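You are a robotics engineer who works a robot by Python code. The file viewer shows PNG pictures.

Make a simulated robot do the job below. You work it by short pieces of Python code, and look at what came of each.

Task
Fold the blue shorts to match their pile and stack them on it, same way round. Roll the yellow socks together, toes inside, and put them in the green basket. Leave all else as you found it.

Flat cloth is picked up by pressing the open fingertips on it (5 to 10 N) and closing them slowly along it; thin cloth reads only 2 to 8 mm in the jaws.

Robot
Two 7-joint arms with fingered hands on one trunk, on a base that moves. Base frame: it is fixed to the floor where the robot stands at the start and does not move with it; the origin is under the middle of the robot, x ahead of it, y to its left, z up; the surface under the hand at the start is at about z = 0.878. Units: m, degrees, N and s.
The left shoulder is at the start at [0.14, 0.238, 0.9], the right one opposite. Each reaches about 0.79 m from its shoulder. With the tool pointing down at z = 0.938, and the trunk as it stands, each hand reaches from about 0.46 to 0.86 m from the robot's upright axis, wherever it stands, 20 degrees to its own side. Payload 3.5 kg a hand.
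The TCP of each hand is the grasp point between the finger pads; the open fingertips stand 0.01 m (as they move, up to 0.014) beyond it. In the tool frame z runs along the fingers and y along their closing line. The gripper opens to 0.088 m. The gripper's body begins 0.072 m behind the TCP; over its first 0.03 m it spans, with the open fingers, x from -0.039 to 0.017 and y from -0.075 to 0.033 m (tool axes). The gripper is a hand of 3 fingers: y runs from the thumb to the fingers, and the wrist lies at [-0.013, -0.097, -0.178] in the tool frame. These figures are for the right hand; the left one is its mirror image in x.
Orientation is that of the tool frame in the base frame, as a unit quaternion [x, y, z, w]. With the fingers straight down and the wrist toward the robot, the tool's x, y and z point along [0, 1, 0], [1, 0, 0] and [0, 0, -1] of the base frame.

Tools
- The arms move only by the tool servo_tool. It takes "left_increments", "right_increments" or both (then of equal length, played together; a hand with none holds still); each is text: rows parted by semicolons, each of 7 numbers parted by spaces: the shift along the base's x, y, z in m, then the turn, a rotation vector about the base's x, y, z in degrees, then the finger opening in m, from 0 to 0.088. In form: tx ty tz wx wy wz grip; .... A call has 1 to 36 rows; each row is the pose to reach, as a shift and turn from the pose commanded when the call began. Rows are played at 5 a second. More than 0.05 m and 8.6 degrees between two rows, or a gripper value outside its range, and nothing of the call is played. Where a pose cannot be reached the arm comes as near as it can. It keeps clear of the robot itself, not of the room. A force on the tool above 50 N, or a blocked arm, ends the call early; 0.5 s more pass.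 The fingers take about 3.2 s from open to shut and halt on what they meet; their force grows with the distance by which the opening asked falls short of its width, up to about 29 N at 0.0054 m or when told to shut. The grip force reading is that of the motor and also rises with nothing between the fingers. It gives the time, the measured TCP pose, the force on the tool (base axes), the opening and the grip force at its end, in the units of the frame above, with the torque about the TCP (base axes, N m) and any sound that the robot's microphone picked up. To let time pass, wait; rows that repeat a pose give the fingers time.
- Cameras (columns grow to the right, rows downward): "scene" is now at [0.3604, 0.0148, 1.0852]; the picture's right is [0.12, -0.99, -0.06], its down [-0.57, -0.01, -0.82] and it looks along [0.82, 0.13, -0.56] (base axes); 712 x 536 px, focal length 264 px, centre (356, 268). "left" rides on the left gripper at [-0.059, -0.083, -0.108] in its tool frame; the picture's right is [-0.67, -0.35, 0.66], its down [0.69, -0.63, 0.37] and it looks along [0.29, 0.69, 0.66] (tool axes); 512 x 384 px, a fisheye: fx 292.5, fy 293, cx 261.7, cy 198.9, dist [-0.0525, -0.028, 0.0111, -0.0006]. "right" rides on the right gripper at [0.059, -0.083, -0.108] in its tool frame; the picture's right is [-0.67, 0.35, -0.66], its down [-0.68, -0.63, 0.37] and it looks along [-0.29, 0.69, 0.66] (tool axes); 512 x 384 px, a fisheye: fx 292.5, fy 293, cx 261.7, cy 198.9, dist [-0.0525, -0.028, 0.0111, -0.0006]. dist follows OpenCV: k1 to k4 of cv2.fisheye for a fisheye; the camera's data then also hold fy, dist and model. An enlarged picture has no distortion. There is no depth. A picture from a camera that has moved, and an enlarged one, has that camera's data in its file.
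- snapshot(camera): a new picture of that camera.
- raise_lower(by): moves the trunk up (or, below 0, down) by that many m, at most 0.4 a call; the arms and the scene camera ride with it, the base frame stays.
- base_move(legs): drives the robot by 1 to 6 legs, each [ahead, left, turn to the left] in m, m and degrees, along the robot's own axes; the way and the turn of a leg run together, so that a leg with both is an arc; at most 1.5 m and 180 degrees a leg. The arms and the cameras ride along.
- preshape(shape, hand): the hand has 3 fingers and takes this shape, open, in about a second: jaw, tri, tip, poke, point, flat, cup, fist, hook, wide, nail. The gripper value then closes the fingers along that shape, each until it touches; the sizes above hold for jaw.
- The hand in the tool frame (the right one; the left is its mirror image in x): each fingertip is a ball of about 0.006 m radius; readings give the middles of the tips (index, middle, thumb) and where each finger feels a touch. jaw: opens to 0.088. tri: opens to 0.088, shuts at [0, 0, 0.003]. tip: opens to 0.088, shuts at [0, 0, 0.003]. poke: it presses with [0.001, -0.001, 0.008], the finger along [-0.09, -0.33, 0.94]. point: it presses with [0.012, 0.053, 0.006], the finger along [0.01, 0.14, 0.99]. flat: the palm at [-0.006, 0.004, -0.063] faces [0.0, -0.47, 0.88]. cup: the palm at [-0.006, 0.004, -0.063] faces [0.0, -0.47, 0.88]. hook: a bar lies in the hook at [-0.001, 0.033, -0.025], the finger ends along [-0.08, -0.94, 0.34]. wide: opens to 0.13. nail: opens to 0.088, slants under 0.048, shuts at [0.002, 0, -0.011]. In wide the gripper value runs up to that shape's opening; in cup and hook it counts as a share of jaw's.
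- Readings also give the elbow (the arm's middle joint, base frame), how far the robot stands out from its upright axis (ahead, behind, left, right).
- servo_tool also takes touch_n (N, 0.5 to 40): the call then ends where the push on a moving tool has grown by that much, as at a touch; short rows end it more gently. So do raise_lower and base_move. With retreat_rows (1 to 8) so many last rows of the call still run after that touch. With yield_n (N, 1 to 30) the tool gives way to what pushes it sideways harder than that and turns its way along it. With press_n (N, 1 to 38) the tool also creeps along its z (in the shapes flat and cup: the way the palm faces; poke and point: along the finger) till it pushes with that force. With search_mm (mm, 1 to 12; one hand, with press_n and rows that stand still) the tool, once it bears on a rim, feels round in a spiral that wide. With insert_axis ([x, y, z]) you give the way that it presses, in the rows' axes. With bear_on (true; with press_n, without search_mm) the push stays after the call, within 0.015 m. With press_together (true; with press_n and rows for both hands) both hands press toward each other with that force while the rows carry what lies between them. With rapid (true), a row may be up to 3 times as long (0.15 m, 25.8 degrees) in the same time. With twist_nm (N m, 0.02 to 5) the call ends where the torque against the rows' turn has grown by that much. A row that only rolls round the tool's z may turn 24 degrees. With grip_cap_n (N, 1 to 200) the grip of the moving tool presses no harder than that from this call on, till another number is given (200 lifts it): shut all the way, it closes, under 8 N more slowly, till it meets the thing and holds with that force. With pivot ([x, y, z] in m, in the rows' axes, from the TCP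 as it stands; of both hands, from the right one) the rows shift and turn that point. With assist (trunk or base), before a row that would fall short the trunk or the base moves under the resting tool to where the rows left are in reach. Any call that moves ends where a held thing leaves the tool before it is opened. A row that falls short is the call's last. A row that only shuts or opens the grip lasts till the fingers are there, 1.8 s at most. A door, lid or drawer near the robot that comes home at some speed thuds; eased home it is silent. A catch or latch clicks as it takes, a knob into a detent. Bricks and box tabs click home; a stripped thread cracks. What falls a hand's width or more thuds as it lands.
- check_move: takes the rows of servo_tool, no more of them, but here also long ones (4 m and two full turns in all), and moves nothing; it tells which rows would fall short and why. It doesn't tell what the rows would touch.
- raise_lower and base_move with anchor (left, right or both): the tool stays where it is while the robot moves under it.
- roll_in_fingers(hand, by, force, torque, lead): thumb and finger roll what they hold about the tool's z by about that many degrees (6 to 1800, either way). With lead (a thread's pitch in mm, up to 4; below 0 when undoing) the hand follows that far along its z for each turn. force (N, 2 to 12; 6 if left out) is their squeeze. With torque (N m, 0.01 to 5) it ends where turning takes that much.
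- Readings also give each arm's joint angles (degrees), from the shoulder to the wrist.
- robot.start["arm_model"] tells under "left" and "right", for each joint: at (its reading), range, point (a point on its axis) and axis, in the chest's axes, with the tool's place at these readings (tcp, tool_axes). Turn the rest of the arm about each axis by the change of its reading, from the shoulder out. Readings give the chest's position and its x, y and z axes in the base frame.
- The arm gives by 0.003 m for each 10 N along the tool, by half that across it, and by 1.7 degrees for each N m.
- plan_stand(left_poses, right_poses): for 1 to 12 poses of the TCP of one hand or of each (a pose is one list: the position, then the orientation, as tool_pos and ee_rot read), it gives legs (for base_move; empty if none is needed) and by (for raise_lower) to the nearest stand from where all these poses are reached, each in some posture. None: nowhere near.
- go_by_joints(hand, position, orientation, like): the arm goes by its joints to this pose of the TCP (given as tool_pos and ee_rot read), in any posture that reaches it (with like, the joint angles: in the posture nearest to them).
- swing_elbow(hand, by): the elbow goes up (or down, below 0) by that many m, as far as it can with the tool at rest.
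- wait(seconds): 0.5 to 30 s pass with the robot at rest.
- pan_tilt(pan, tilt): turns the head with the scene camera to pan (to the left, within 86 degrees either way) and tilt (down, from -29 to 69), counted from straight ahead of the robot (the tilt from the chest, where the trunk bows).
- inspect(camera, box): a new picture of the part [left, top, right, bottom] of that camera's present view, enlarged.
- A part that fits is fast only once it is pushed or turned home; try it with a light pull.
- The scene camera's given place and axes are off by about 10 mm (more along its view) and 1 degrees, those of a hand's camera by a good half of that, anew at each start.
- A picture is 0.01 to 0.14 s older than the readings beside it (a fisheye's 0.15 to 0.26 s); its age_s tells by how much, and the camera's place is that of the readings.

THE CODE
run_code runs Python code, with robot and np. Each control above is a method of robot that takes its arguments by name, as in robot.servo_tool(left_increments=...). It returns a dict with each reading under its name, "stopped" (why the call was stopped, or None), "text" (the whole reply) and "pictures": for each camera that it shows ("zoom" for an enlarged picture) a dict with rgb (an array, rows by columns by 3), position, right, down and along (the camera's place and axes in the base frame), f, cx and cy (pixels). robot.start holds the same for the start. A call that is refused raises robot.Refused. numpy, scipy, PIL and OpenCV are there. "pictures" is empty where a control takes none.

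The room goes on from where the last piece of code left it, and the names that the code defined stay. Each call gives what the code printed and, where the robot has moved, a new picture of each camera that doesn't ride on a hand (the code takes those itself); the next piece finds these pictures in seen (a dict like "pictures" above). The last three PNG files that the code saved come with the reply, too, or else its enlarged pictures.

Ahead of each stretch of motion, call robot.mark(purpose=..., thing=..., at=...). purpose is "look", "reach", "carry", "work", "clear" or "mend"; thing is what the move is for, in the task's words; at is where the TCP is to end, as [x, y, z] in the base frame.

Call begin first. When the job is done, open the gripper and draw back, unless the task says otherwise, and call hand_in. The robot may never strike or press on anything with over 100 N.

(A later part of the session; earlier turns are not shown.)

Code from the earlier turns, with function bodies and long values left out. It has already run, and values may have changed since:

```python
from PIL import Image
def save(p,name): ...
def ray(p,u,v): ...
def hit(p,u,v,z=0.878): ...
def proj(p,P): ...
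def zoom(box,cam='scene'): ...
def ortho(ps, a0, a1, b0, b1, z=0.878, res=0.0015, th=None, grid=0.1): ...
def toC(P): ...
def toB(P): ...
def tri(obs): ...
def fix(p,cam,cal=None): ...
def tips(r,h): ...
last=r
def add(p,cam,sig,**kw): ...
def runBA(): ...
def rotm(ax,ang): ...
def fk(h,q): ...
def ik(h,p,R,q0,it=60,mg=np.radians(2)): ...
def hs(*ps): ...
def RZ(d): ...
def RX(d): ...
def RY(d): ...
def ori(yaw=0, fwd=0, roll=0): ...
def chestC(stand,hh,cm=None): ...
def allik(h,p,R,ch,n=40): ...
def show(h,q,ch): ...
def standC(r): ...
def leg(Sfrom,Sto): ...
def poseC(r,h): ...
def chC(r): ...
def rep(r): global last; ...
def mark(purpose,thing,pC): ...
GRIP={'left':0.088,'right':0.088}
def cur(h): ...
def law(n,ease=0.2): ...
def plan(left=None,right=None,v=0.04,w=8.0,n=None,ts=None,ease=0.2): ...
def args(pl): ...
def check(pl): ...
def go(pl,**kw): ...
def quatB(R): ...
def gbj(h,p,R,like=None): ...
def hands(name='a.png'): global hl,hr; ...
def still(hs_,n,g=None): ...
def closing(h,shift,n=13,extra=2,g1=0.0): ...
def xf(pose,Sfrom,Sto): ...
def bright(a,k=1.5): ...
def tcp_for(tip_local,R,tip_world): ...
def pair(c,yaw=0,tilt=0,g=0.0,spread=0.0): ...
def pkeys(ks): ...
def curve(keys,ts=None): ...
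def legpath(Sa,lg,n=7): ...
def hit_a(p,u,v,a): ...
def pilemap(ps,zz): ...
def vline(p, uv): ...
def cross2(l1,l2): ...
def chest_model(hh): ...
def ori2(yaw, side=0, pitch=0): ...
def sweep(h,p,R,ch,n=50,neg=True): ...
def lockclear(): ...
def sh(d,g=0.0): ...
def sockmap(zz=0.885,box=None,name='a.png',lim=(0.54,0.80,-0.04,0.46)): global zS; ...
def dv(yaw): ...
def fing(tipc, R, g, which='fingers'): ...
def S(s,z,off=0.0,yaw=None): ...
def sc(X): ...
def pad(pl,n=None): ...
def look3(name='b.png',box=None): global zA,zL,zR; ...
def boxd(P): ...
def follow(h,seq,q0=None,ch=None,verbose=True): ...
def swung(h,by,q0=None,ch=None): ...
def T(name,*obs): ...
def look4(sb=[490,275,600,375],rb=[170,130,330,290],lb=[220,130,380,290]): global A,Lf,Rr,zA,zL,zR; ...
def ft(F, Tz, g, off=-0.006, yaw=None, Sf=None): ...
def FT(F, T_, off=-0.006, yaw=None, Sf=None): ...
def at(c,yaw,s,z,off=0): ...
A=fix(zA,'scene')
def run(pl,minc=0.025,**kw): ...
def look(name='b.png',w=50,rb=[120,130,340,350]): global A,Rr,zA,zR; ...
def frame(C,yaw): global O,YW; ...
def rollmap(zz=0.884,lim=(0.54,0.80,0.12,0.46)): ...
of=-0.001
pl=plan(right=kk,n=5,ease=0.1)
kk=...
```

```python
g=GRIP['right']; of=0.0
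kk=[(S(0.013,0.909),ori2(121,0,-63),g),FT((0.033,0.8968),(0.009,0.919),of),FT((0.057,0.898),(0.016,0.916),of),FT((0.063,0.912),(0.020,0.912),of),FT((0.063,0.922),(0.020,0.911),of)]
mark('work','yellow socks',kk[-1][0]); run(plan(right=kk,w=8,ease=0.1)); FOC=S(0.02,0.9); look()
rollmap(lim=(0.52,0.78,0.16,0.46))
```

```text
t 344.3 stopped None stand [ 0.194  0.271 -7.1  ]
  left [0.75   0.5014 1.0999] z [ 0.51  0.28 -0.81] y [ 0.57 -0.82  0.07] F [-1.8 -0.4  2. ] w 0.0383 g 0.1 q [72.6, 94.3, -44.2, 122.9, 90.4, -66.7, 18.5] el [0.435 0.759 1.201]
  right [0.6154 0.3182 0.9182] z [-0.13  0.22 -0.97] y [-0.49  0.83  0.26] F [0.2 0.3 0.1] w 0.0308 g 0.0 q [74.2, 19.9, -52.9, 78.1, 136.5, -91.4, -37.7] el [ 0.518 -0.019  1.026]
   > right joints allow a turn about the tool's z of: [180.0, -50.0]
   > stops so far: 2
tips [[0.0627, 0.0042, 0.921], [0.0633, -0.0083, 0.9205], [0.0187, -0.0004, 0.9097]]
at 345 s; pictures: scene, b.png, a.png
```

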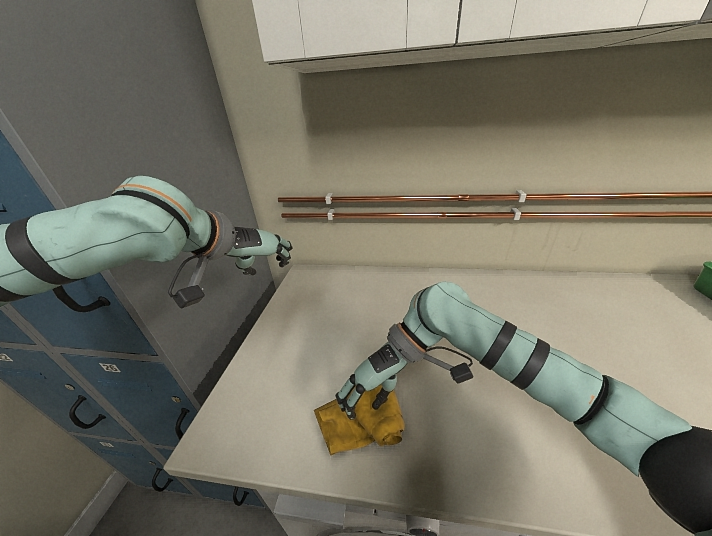

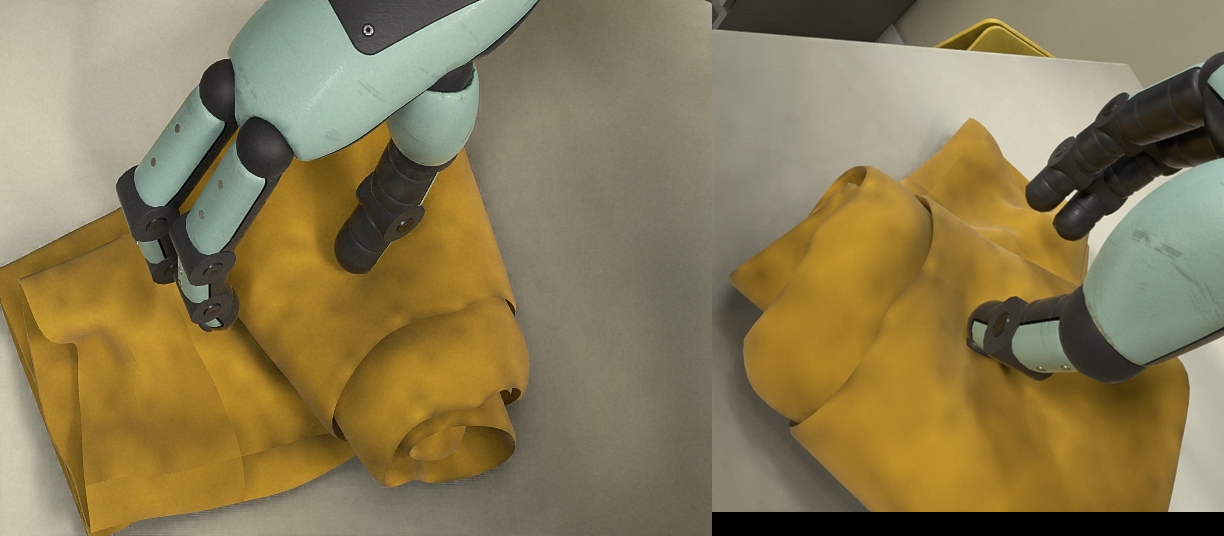

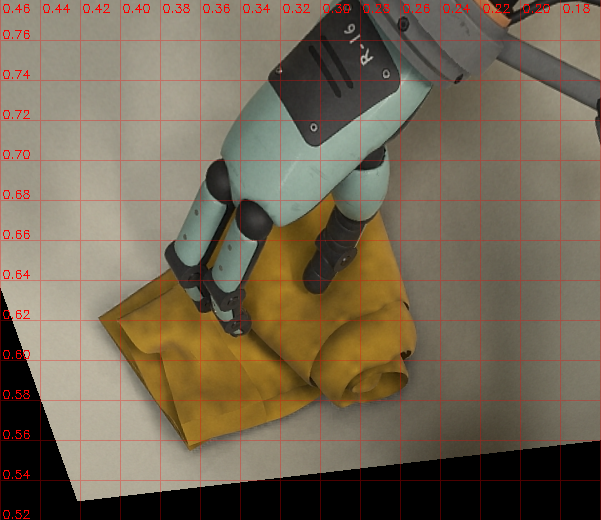

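```python
for nm,uv,z in (('front mid',(243,318),0.893),('front near',(335,430),0.893),('rear mid',(490,225),0.893),('rear near',(527,350),0.893),('cuff mid',(45,400),0.882)):
    X=toC(hit(A,*uv,z=z)); print(nm,sc(X),X.round(3))
frame((0.6358,0.283),117); of=-0.011
kk=[FT((0.041,0.919),(0.018,0.911),-0.002),FT((0.038,0.907),(0.011,0.921),-0.004),FT((0.038,0.906),(-0.017,0.923),-0.005),FT((0.038,0.906),(-0.040,0.907),-0.006),FT((0.037,0.909),(-0.039,0.889),-0.007),
    FT((0.028,0.922),(-0.038,0.889),of),FT((0.017,0.919),(-0.037,0.888),of),FT((0.016,0.908),(-0.036,0.8875),of)]
pl=plan(right=kk,w=8,ease=0.1); print(len(pl['right']))
mark('work','yellow socks',kk[-1][0]); run(pl); FOC=S(0.02,0.9); look()
```

```text
front mid [ 0.0538 -0.0037  0.893 ] [0.612 0.332 0.893]
front near [0.0425 0.0336 0.893 ] [0.586 0.303 0.893]
rear mid [-0.0235  0.001   0.893 ] [0.647 0.262 0.893]
rear near [-0.0149  0.0363  0.893 ] [0.612 0.252 0.893]
cuff mid [ 0.1118 -0.0109  0.882 ] [0.589 0.385 0.882]
26
t 351.1 stopped None stand [ 0.194  0.271 -7.1  ]
  left [0.75   0.5014 1.0998] z [ 0.51  0.28 -0.81] y [ 0.57 -0.82  0.07] F [-1.8 -0.8  2.2] w 0.0383 g 0.0 q [72.6, 94.3, -44.2, 122.9, 90.4, -66.7, 18.5] el [0.435 0.759 1.201]
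  right [0.6504 0.2787 0.8992] z [-0.16  0.32 -0.93] y [-0.42  0.83  0.36] F [-0.4 -0.   1.2] w 0.0383 g 8.7 q [70.1, 21.8, -48.9, 69.4, 142.6, -95.0, -46.4] el [ 0.507 -0.035  1.01 ]
   > right joints allow a turn about the tool's z of: [210.0, -50.0]
   > stops so far: 2
tips [[0.0147, -0.0063, 0.9061], [0.0143, -0.0194, 0.9058], [-0.0302, -0.0117, 0.8895]]
at 352 s; pictures: scene, b.png
```

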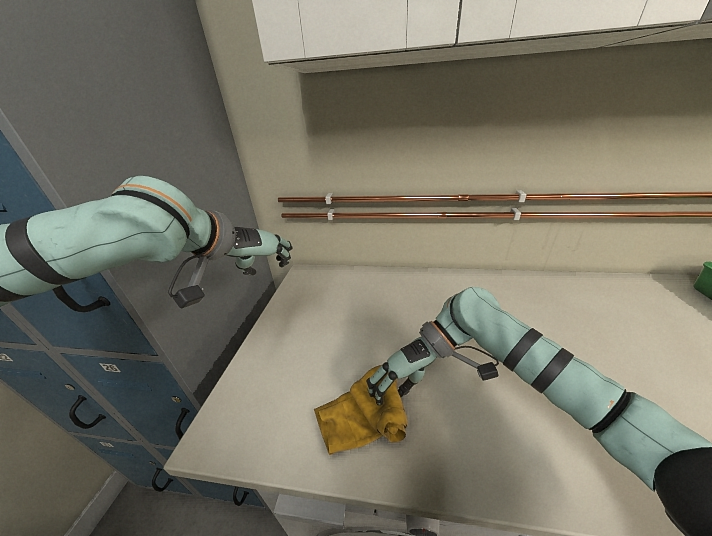

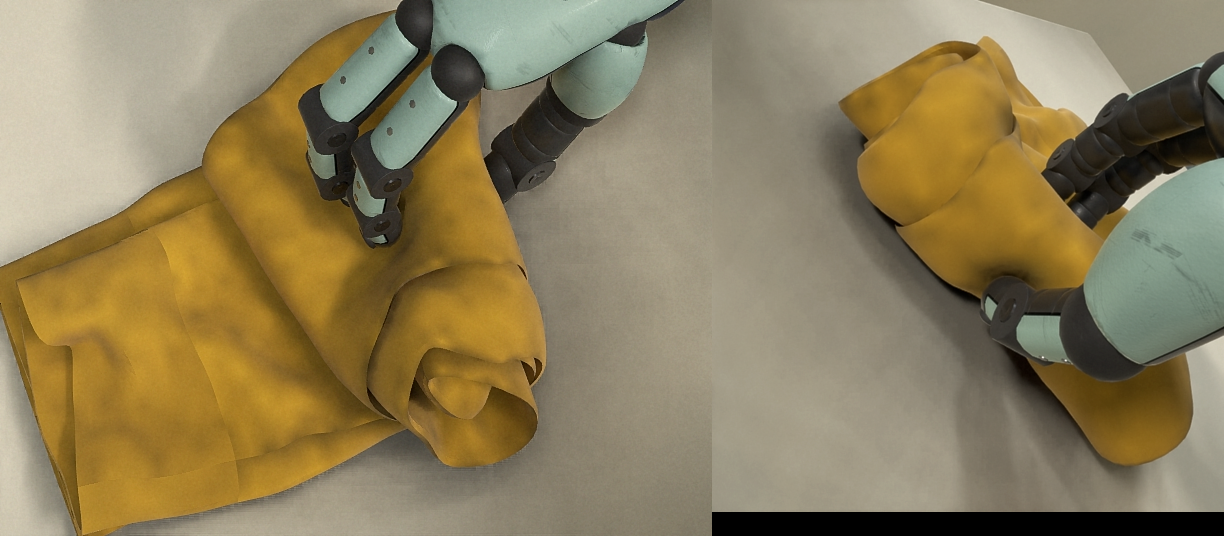

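```python
kk=[FT((0.014,0.907),(-0.016,0.892),of),FT((0.015,0.909),(0.000,0.903),of)]
pl=plan(right=kk,n=9,ease=0.1); pl['right']+=[pl['right'][-1]]*2
mark('work','yellow socks',kk[-1][0]); run(pl); look('a.png')
if last['right_gripper_force']>8 and last['right_width']>0.005:
    g=GRIP['right']; p0=cur('right')[0]; d=dv(122)
    P=lambda s,z: np.array([p0[0],p0[1],z])+d*s
    kk=[(P(0.000,0.924),ori2(119,0,0),g),(P(0.010,0.934),ori2(121,0,-25),g),(P(0.034,0.928),ori2(123,0,-48),g),(P(0.052,0.916),ori2(124,0,-62),g),(P(0.063,0.911),ori2(124,0,-63),g)]
    mark('work','yellow socks',kk[-1][0]); run(plan(right=kk,w=7.5)); frame(kk[-1][0][:2],124); FOC=S(0.0,0.9); look()
    print([sc(toC(t)) for t in tips(last,'right')])
```

```text
t 354.6 stopped None stand [ 0.194  0.271 -7.1  ]
  left [0.7501 0.5015 1.0998] z [ 0.51  0.28 -0.81] y [ 0.57 -0.82  0.07] F [-1.8 -0.8  2.1] w 0.0383 g 0.0 q [72.6, 94.3, -44.2, 122.9, 90.4, -66.7, 18.5] el [0.435 0.759 1.201]
  right [0.6429 0.2936 0.9075] z [-0.17  0.33 -0.93] y [-0.42  0.83  0.38] F [-0.2  0.5  1.4] w 0.0108 g 29.4 q [70.6, 20.7, -49.0, 70.7, 142.2, -93.7, -44.6] el [ 0.51  -0.029  1.011]
   > right joints allow a turn about the tool's z of: [200.0, -50.0]
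   > stops so far: 2
tips [[0.0186, -0.0069, 0.9085], [0.0194, -0.0223, 0.9097], [-0.0007, -0.0134, 0.9041]]
Traceback (most recent call last):
  File "code145", line 8, in <module>
    mark('work','yellow socks',kk[-1][0]); run(plan(right=kk,w=7.5)); frame(kk[-1][0][:2],124); FOC=S(0.0,0.9); look()
                                           ~~~^^^^^^^^^^^^^^^^^^^^^^
  File "code117", line 5, in run
    r_=robot.check_move(**args({h:[s[i] for i in np.linspace(0,len(s)-1,min(36,len(s))).round().astype(int)] for h,s in pl.items()})); assert 'every row' in r_['text'],r_['text']
                                                                                                                                              ^^^^^^^^^^^^^^^^^^^^^^^^^
AssertionError: right hand would fall short: row 14 (row 14: the arm would meet the robot's body; short by 0.006 m and 1.0 degrees; no clear posture reaches the last pose from here; it does with the base 0.071 m ahead and 0.071 to the left; it does with the tool turned by [11.0, 11.0, 0.0] degrees about the base axes; with assist the robot looks for a place from which the rows are in reach)
right fingertips at the last pose, as now bent (base frame): [[0.528, 0.454, 0.899], [0.538, 0.463, 0.898], [0.537, 0.453, 0.918]]
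at 355 s; pictures: scene, a.png
```

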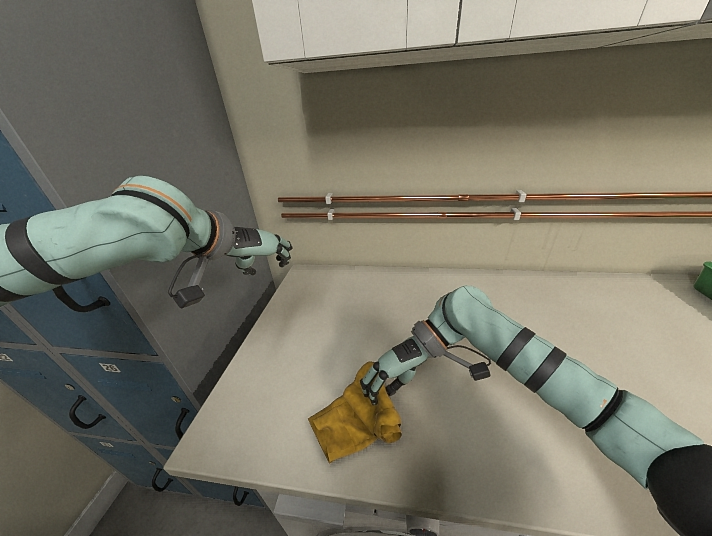

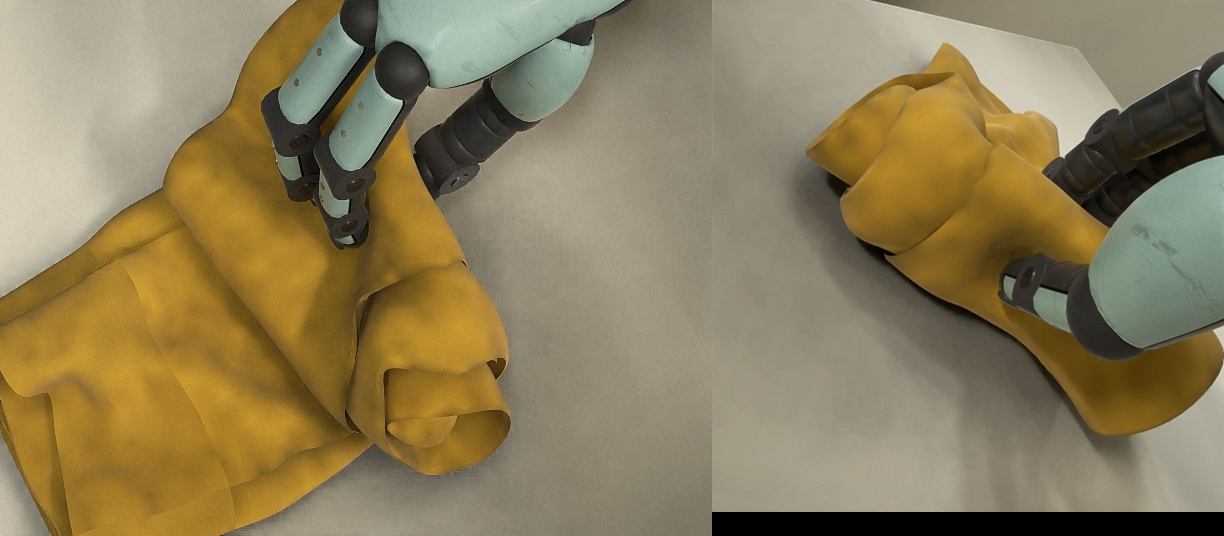

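```python
g=GRIP['right']; p0=cur('right')[0]; d=dv(124); db=dv(114)
P=lambda b,s,z: np.array([p0[0],p0[1],z])-db*b+d*s
kk=[(P(0.03,0.008,0.924),ori2(119,0,0),g),(P(0.075,0.028,0.934),ori2(121,0,-25),g),(P(0.075,0.054,0.929),ori2(123,0,-48),g),(P(0.075,0.074,0.917),ori2(124,0,-61),g),(P(0.075,0.086,0.912),ori2(124,0,-62),g)]
mark('work','yellow socks',kk[-1][0]); run(plan(right=kk,w=7.5)); frame(kk[-1][0][:2],124); FOC=S(0.0,0.9); look()
print([sc(toC(t)) for t in tips(last,'right')])
```

```text
t 359.0 stopped None stand [ 0.194  0.271 -7.1  ]
  left [0.7501 0.5018 1.0998] z [ 0.51  0.28 -0.81] y [ 0.57 -0.82  0.07] F [-1.5 -1.   1.7] w 0.0383 g 0.1 q [72.6, 94.2, -44.2, 122.8, 90.4, -66.7, 18.5] el [0.435 0.759 1.201]
  right [0.6246 0.2971 0.9127] z [ 0.5  -0.73 -0.46] y [-0.26  0.38 -0.89] F [-1.2 -0.6  1. ] w 0.0054 g 4.3 q [108.4, 2.2, -89.3, 76.9, 121.4, -115.3, 3.6] el [0.53  0.123 1.159]
   > right joints allow a turn about the tool's z of: [70.0, -20.0]
   > stops so far: 2
tips [[0.0192, 0.0085, 0.9025], [0.0202, -0.006, 0.9024], [0.01, 0.0017, 0.9219]]
[array([0.0031, 0.0049, 0.9025]), array([ 0.0024, -0.0096,  0.9024]), array([-0.0069, -0.0007,  0.9219])]
at 359 s; pictures: scene, b.png
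```

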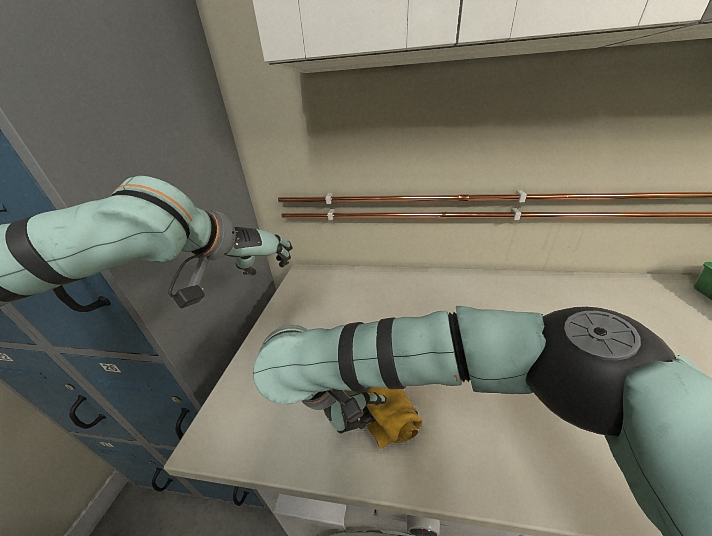

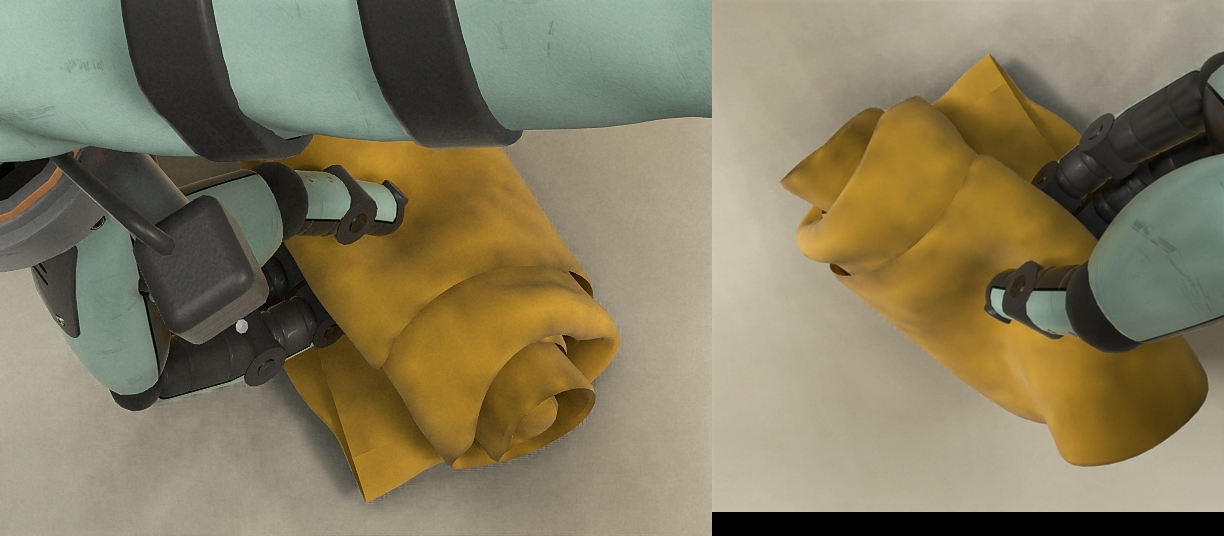

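```python
g=GRIP['right']; of=0.0
kk=[(S(0.010,0.910),ori2(124,0,-62),g),FT((0.031,0.8985),(0.006,0.921),of),FT((0.055,0.899),(0.013,0.918),of),FT((0.061,0.914),(0.017,0.914),of),FT((0.061,0.924),(0.017,0.913),of)]
mark('work','yellow socks',kk[-1][0]); run(plan(right=kk,w=8,ease=0.1)); FOC=S(0.01,0.9); look()
rollmap(lim=(0.52,0.78,0.16,0.46))
```

```text
t 362.3 stopped None stand [ 0.194  0.271 -7.1  ]
  left [0.7501 0.5015 1.0999] z [ 0.51  0.28 -0.81] y [ 0.57 -0.82  0.07] F [-1.7 -0.8  1.5] w 0.0383 g 0.1 q [72.6, 94.3, -44.2, 122.9, 90.4, -66.7, 18.5] el [0.435 0.759 1.201]
  right [0.6046 0.3274 0.9204] z [-0.14  0.2  -0.97] y [-0.54  0.8   0.25] F [0.1 0.4 1.1] w 0.0335 g 0.1 q [75.0, 17.7, -52.9, 77.5, 137.5, -94.5, -37.2] el [ 0.52  -0.007  1.026]
   > right joints allow a turn about the tool's z of: [180.0, -50.0]
   > stops so far: 2
tips [[0.0607, 0.0049, 0.923], [0.0602, -0.0089, 0.9223], [0.0158, 0.0004, 0.912]]
at 363 s; pictures: scene, b.png, a.png
```

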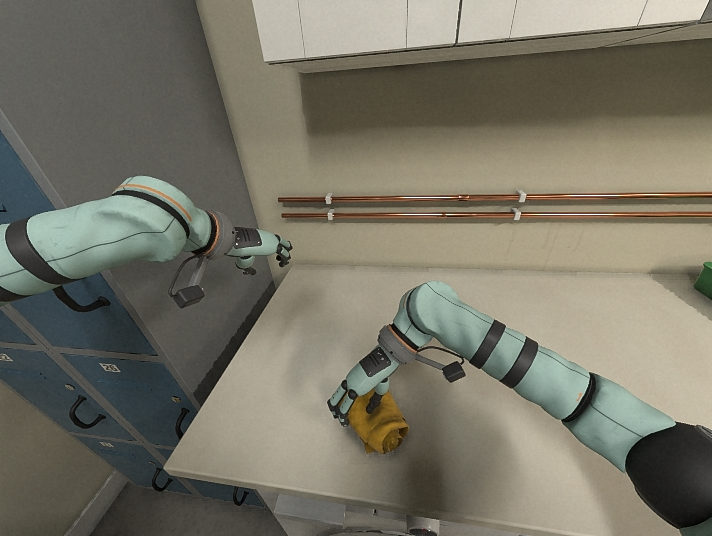

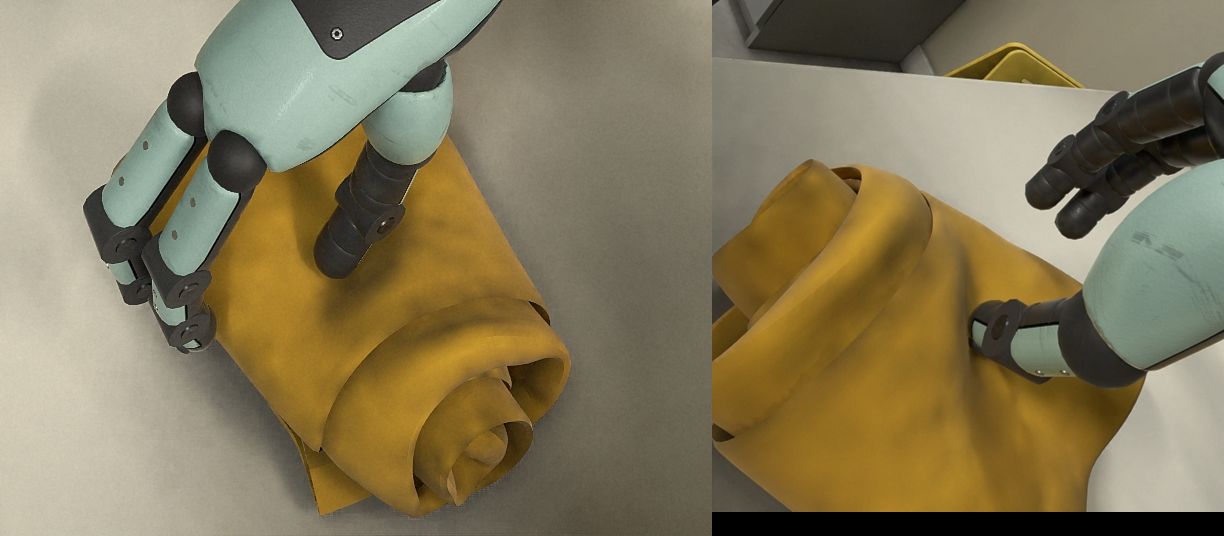

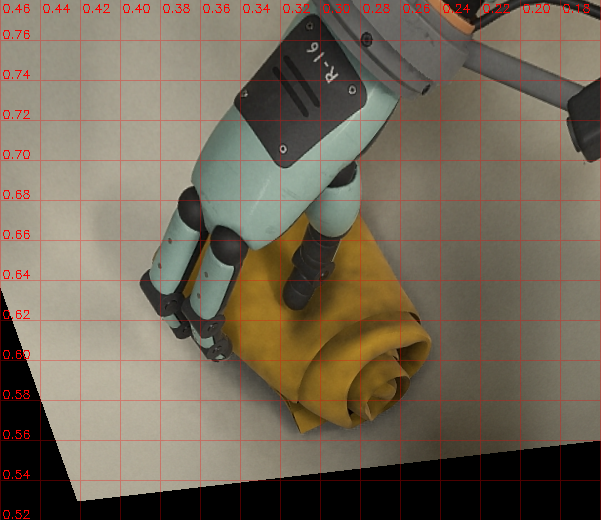

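```python
for nm,uv,z in (('front mid',(240,365),0.895),('rear mid',(490,210),0.895),('rear near',(568,360),0.895),('cuff near',(320,513),0.882),('near end',(470,495),0.885),('far front',(115,170),0.895)):
    X=toC(hit(A,*uv,z=z)); print(nm,sc(X),X.round(3))
of=-0.007
kk=[FT((0.039,0.921),(0.015,0.913),-0.001),FT((0.036,0.909),(0.009,0.923),-0.002),FT((0.036,0.908),(-0.022,0.926),-0.003),FT((0.036,0.908),(-0.047,0.909),-0.004),FT((0.035,0.911),(-0.046,0.889),-0.005),
    FT((0.024,0.924),(-0.044,0.889),of),FT((0.011,0.921),(-0.043,0.888),of),FT((0.010,0.909),(-0.042,0.8875),of)]
pl=plan(right=kk,w=8,ease=0.1); print(len(pl['right']))
mark('work','yellow socks',kk[-1][0]); run(pl); FOC=S(0.0,0.9); look()
```

```text
front mid [0.0497 0.0059 0.895 ] [0.593 0.334 0.895]
rear mid [-0.0343  0.0013  0.895 ] [0.643 0.267 0.895]
rear near [-0.0297  0.0463  0.895 ] [0.604 0.246 0.895]
cuff near [0.0451 0.0427 0.882 ] [0.565 0.31  0.882]
near end [0.009  0.0582 0.885 ] [0.572 0.271 0.885]
far front [ 0.0591 -0.0629  0.895 ] [0.644 0.381 0.895]
28
t 368.9 stopped None stand [ 0.194  0.271 -7.1  ]
  left [0.7501 0.5015 1.0998] z [ 0.51  0.28 -0.81] y [ 0.57 -0.82  0.07] F [-1.8 -0.9  1.4] w 0.0383 g 0.1 q [72.6, 94.3, -44.2, 122.9, 90.4, -66.7, 18.5] el [0.435 0.759 1.201]
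  right [0.6402 0.2865 0.9002] z [-0.21  0.32 -0.92] y [-0.51  0.77  0.38] F [-1.   1.1  1.7] w 0.04 g 0.0 q [71.0, 18.0, -47.7, 64.9, 146.8, -103.7, -46.9] el [ 0.511 -0.014  1.009]
   > right joints allow a turn about the tool's z of: [210.0, -30.0]
   > stops so far: 2
tips [[0.0088, -0.0016, 0.9076], [0.0095, -0.0158, 0.9079], [-0.0375, -0.0065, 0.8891]]
at 369 s; pictures: scene, b.png
```

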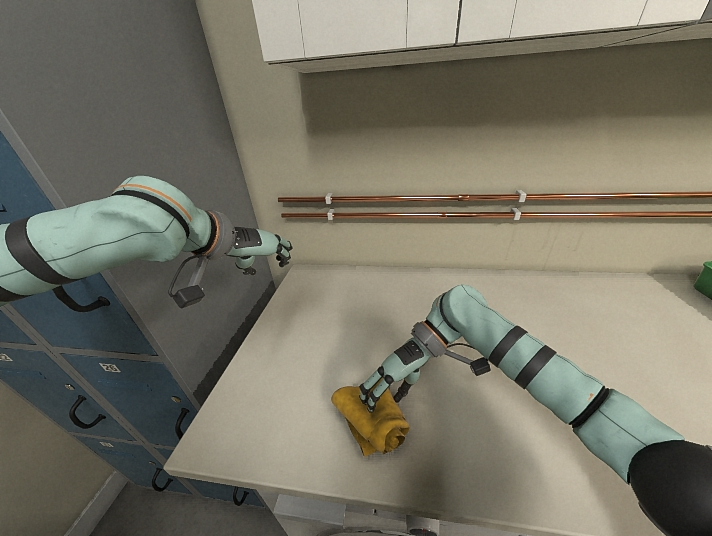

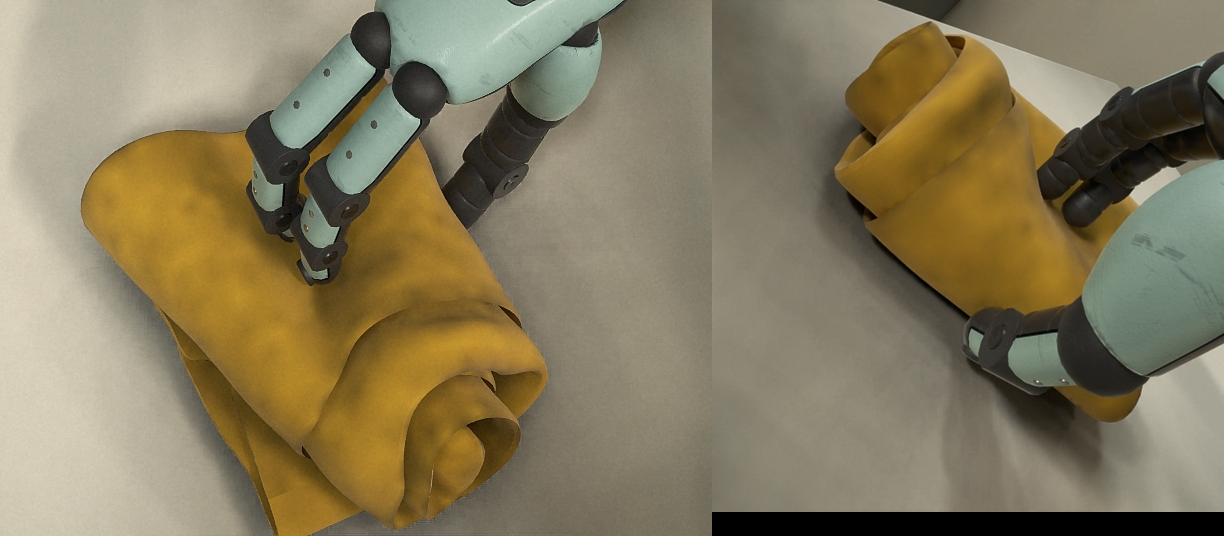

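```python
kk=[FT((0.009,0.908),(-0.023,0.891),of),FT((0.009,0.910),(-0.006,0.903),of)]
pl=plan(right=kk,n=9,ease=0.1); pl['right']+=[pl['right'][-1]]*2
mark('work','yellow socks',kk[-1][0]); run(pl); look('a.png')
if last['right_gripper_force']>8 and last['right_width']>0.005:
    g=GRIP['right']; p0=cur('right')[0]; d=dv(116); db=dv(108)
    P=lambda b,s,z: np.array([p0[0],p0[1],z])-db*b+d*s
    kk=[(P(0.04,0.010,0.926),ori2(120,0,0),g),(P(0.10,0.034,0.937),ori2(116,0,-25),g),(P(0.10,0.061,0.931),ori2(116,0,-48),g),(P(0.10,0.081,0.919),ori2(116,0,-61),g),(P(0.10,0.092,0.914),ori2(116,0,-62),g)]
    mark('work','yellow socks',kk[-1][0]); run(plan(right=kk,w=7.5)); frame(kk[-1][0][:2],116); FOC=S(-0.01,0.9); look()
    print([sc(toC(t)) for t in tips(last,'right')])
```

```text
t 372.4 stopped None stand [ 0.194  0.271 -7.1  ]
  left [0.75   0.5014 1.0999] z [ 0.51  0.28 -0.81] y [ 0.57 -0.82  0.07] F [-1.9 -1.   1.4] w 0.0383 g 0.0 q [72.6, 94.3, -44.2, 122.9, 90.4, -66.7, 18.5] el [0.435 0.759 1.201]
  right [0.6306 0.3012 0.9079] z [-0.24  0.35 -0.91] y [-0.5   0.75  0.42] F [-0.2 -0.4  1.3] w 0.0105 g 28.9 q [70.3, 16.9, -46.9, 66.4, 147.1, -102.0, -46.3] el [ 0.51  -0.011  1.005]
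   > right joints allow a turn about the tool's z of: [210.0, -30.0]
   > stops so far: 2
tips [[0.0125, -0.0037, 0.9099], [0.0131, -0.0158, 0.9097], [-0.0046, -0.0063, 0.9046]]
t 376.2 stopped None stand [ 0.194  0.271 -7.1  ]
  left [0.7501 0.5018 1.0998] z [ 0.51  0.28 -0.81] y [ 0.57 -0.82  0.07] F [-1.8 -0.9  1.3] w 0.0383 g 0.1 q [72.6, 94.2, -44.2, 122.8, 90.4, -66.7, 18.5] el [0.435 0.759 1.201]
  right [0.6215 0.2892 0.9139] z [ 0.38 -0.8  -0.46] y [-0.21  0.42 -0.89] F [-2.1 -0.9  1. ] w 0.0054 g 6.9 q [108.1, 2.0, -89.1, 74.2, 125.7, -118.2, 10.1] el [0.53  0.123 1.157]
   > right joints allow a turn about the tool's z of: [60.0, -20.0]
   > stops so far: 2
tips [[-0.0015, 0.0121, 0.9051], [-0.0033, -0.0021, 0.9043], [-0.0117, 0.009, 0.9235]]
[array([0.0019, 0.0047, 0.9051]), array([ 0.002 , -0.0096,  0.9043]), array([-0.0078,  0.0002,  0.9235])]
at 377 s; pictures: scene, a.png, b.png
```

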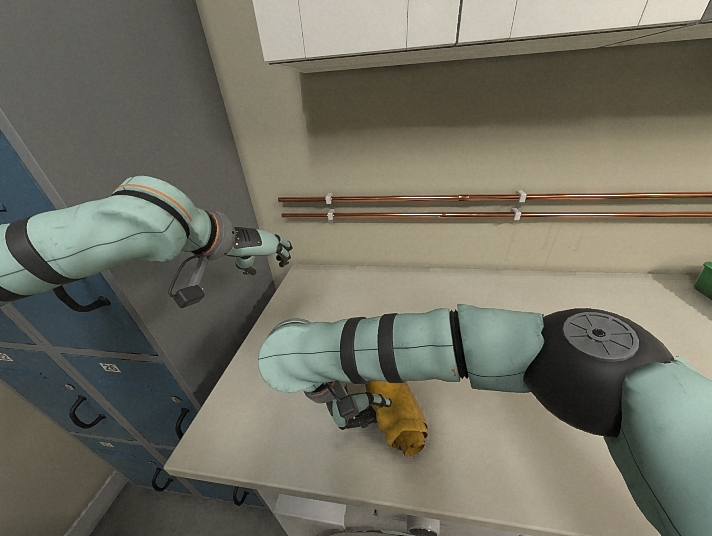

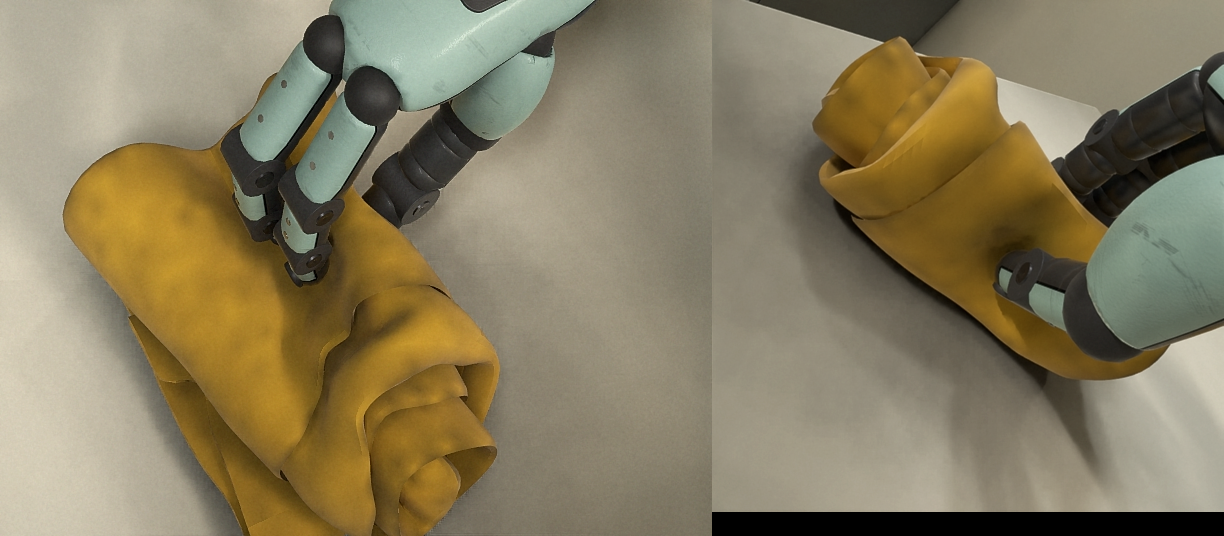

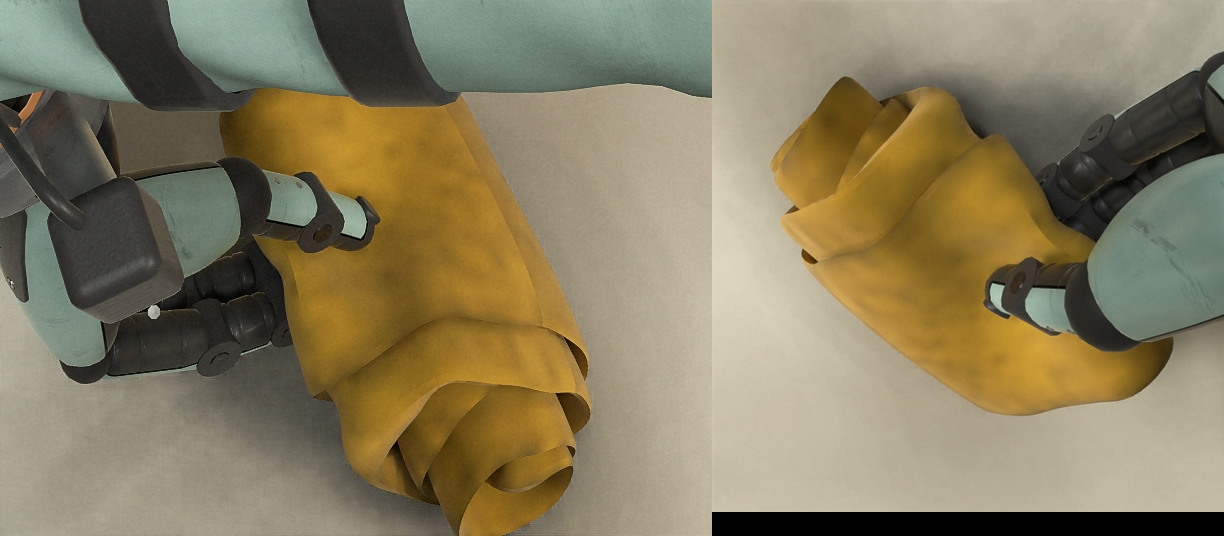

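```python
of=0.0
kk=[FT((0.020,0.8975),(-0.005,0.924),of),FT((0.044,0.898),(0.000,0.921),of),FT((0.050,0.914),(0.003,0.917),of),FT((0.050,0.926),(0.003,0.916),of)]
mark('work','yellow socks',kk[-1][0]); run(plan(right=kk,w=8,ease=0.1)); FOC=S(-0.01,0.9); look(w=58,rb=[60,90,360,384])
rollmap(zz=0.893,lim=(0.50,0.76,0.16,0.42))
```

```text
t 379.9 stopped None stand [ 0.194  0.271 -7.1  ]
  left [0.7499 0.5015 1.0999] z [ 0.51  0.28 -0.81] y [ 0.57 -0.82  0.07] F [-1.7 -0.6  1.5] w 0.0383 g 0.1 q [72.6, 94.3, -44.2, 122.9, 90.4, -66.7, 18.5] el [0.435 0.759 1.201]
  right [0.6095 0.3115 0.9234] z [-0.08  0.19 -0.98] y [-0.43  0.88  0.21] F [0.2 1.3 1. ] w 0.0351 g 0.1 q [72.4, 21.9, -51.1, 85.0, 130.0, -89.7, -30.2] el [ 0.513 -0.032  1.021]
   > right joints allow a turn about the tool's z of: [170.0, -60.0]
   > stops so far: 2
tips [[0.0498, 0.0055, 0.9249], [0.05, -0.0079, 0.9244], [0.0028, 0.0003, 0.9169]]
at 381 s; pictures: scene, b.png, a.png
```

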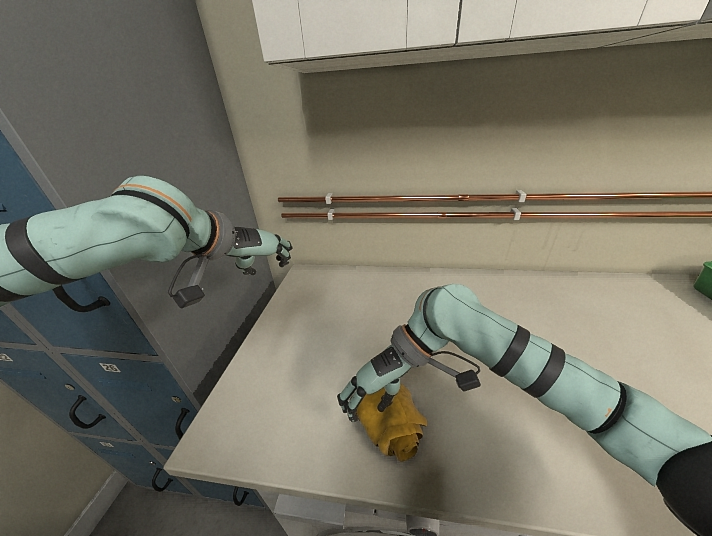

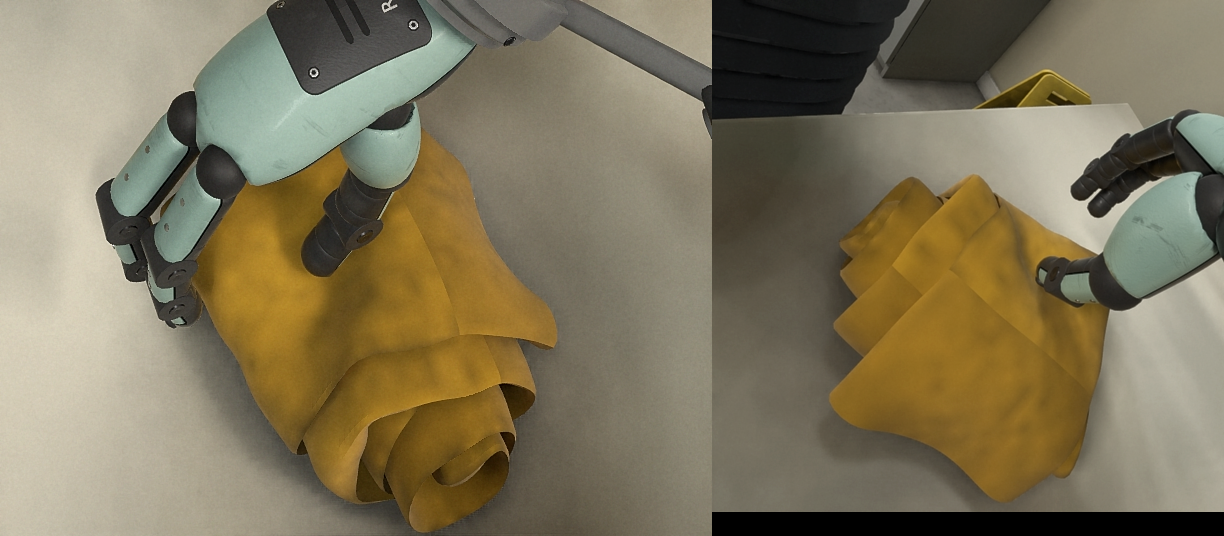

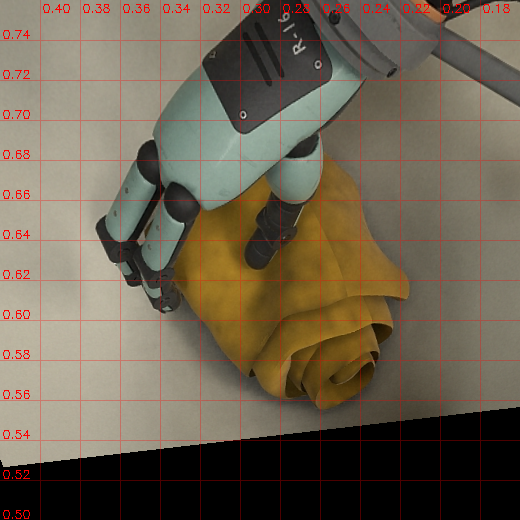

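```python
for nm,uv,z in (('core tip',(425,530),0.89),('core rear',(508,470),0.895),('core top',(470,440),0.91),('outer edge top',(400,350),0.918),('outer front',(298,452),0.893),('cuff near',(555,345),0.91),('front far',(195,280),0.895),('rear far',(425,130),0.90)):
    X=toC(hit(A,*uv,z=z)); print(nm,sc(X),X.round(3))
Rp=ori2(122,0,0)
kr=[(S(0.018,0.945,0.01),ori2(117,0,8),0.03),(S(-0.008,0.935,0.085),Rp,0.014)]
kl=[(np.array([0.72,0.41,1.02]),ori2(-60,-15,0),0.025),(S(0.0,0.975,-0.075),ori2(-62,0,0),0.014)]
pl=pad({**plan(right=kr,n=7),**plan(left=kl,n=10)})
mark('reach','yellow socks',kr[-1][0]); run(pl); FOC=S(-0.01,0.9); look(w=58,rb=[60,90,360,384])
zL=zoom([120,60,460,384],'left'); Lf=fix(zL,'left'); Image.fromarray(bright(zL['rgb'],1.2)).save('c.png')
rollmap(zz=0.893,lim=(0.50,0.76,0.16,0.42))
```

```text
core tip [0.     0.0714 0.89  ] [0.557 0.257 0.89 ]
core rear [-0.0287  0.0674  0.895 ] [0.573 0.233 0.895]
core top [-0.0182  0.0621  0.91  ] [0.573 0.245 0.91 ]
outer edge top [-0.0081  0.0361  0.918 ] [0.592 0.266 0.918]
outer front [0.0274 0.0414 0.893 ] [0.572 0.295 0.893]
cuff near [-0.0549  0.0472  0.91  ] [0.603 0.219 0.91 ]
front far [ 0.0406 -0.0172  0.895 ] [0.619 0.333 0.895]
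rear far [-0.0535 -0.0373  0.9   ] [0.678 0.257 0.9  ]
t 383.6 stopped None stand [ 0.194  0.271 -7.1  ]
  left [0.6881 0.3209 0.9749] z [-0.  0. -1.] y [ 0.47 -0.88 -0.  ] F [0.4 0.7 0.8] w 0.0146 g 0.1 q [74.9, 64.7, -55.2, 115.5, 101.1, -70.6, 32.7] el [0.543 0.676 1.123]
  right [0.548  0.2436 0.9348] z [-0.01 -0.   -1.  ] y [-0.53  0.85  0.  ] F [0.7 0.5 0.5] w 0.0151 g 0.0 q [73.4, 34.3, -54.3, 107.1, 131.0, -95.5, -18.4] el [ 0.504 -0.091  1.046]
   > left joints allow a turn about the tool's z of: [90.0, -70.0]
   > right joints allow a turn about the tool's z of: [130.0, -60.0]
   > stops so far: 2
tips [[0.0049, 0.0916, 0.9322], [0.0057, 0.0781, 0.9321], [-0.0223, 0.0845, 0.933]]
at 384 s; pictures: scene, b.png, c.png, a.png
```

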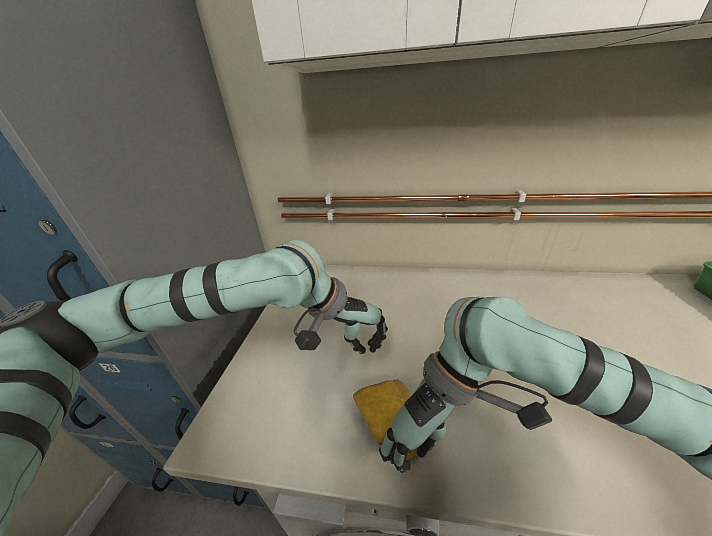

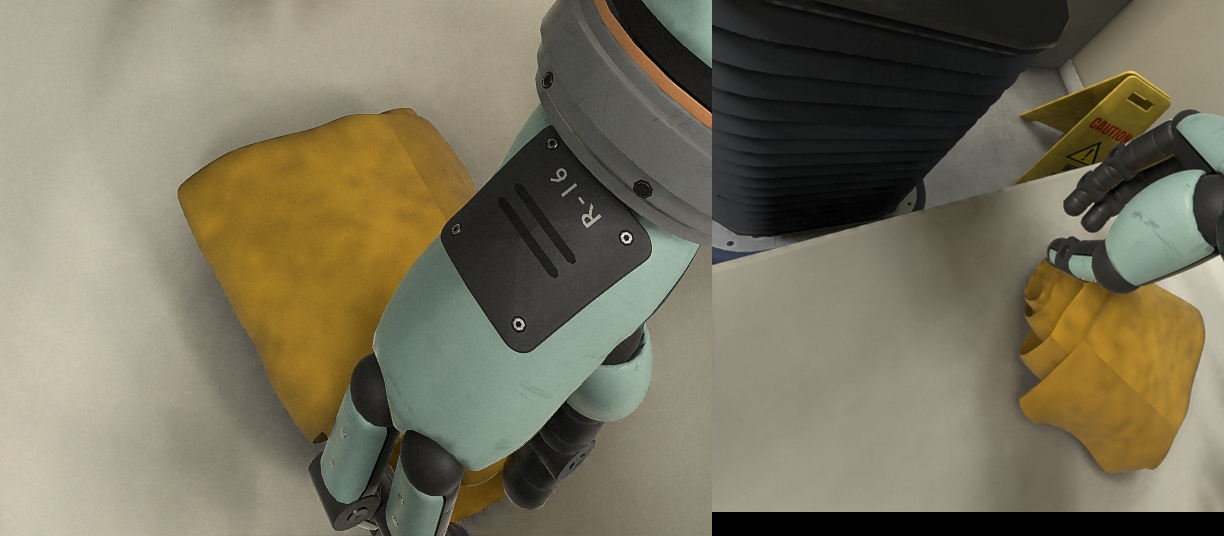

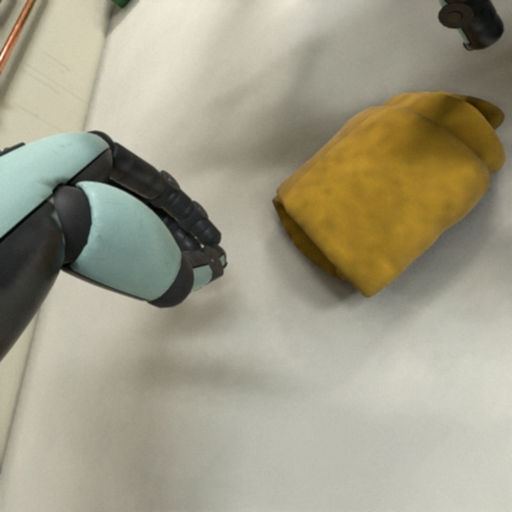

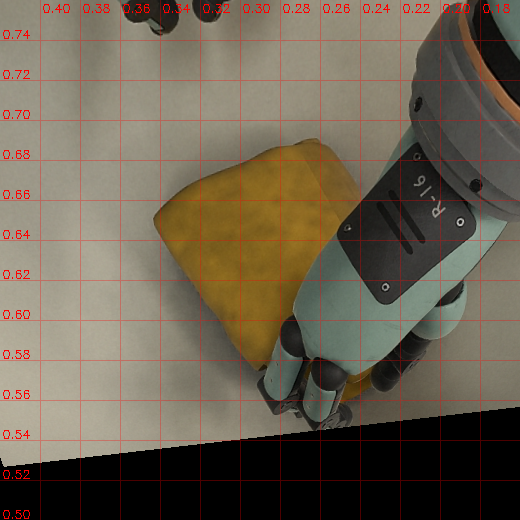

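```python
Rp=ori2(133,0,0)
kr=[(S(-0.012,0.915,0.096),ori2(128,0,0),0.014),(S(-0.012,0.8915,0.093),Rp,0.014)]
kl=[(S(-0.004,0.93,-0.072),ori2(-65,0,0),0.04),(S(-0.005,0.8915,-0.064),ori2(-66,0,0),0.044)]
pl=pad({**plan(right=kr,n=8),**plan(left=kl,n=8)})
mark('reach','yellow socks',kr[-1][0]); run(pl)
kr=[(S(-0.011,0.8915,0.060),Rp,0.014)]
mark('work','yellow socks',kr[-1][0]); run(plan(right=kr,n=8,ease=0.15))
look(w=58,rb=[60,90,360,384]); zL=zoom([170,60,470,360],'left'); Image.fromarray(bright(zL['rgb'],1.2)).save('c.png')
```

```text
t 385.7 stopped None stand [ 0.194  0.271 -7.1  ]
  left [0.6814 0.3127 0.8919] z [ 0.   -0.01 -1.  ] y [ 0.4  -0.91  0.01] F [ 0.2 -1.4  2.5] w 0.0432 g 0.0 q [64.9, 59.7, -57.6, 113.7, 89.8, -63.1, 24.9] el [0.537 0.671 1.071]
  right [0.5432 0.238  0.891 ] z [-0.  0. -1.] y [-0.68  0.73  0.  ] F [-0.5  0.3  1.8] w 0.0151 g 0.0 q [69.6, 31.6, -56.9, 103.0, 132.3, -100.3, -30.0] el [ 0.498 -0.082  1.022]
   > left joints allow a turn about the tool's z of: [110.0, -70.0]
   > right joints allow a turn about the tool's z of: [140.0, -210.0]
   > stops so far: 2
tips [[0.0005, 0.1008, 0.8884], [0.0039, 0.0877, 0.8884], [-0.0248, 0.0886, 0.8891]]
t 387.5 stopped None stand [ 0.194  0.271 -7.1  ]
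  left [0.6813 0.3127 0.8919] z [ 0.   -0.01 -1.  ] y [ 0.41 -0.91  0.01] F [ 0.2 -1.4  2.4] w 0.0435 g 0.0 q [64.9, 59.7, -57.6, 113.7, 89.8, -63.0, 24.9] el [0.537 0.671 1.071]
  right [0.572  0.2527 0.8918] z [ 0.01 -0.   -1.  ] y [-0.68  0.73 -0.01] F [-1.3 -0.6  1. ] w 0.0151 g 0.0 q [72.7, 27.7, -57.3, 94.5, 133.3, -102.0, -32.7] el [ 0.509 -0.059  1.029]
   > right joints allow a turn about the tool's z of: [150.0, -60.0]
   > stops so far: 2
tips [[0.0011, 0.0685, 0.889], [0.0045, 0.0554, 0.889], [-0.0243, 0.0563, 0.8901]]
at 389 s; pictures: scene, b.png, c.png
```

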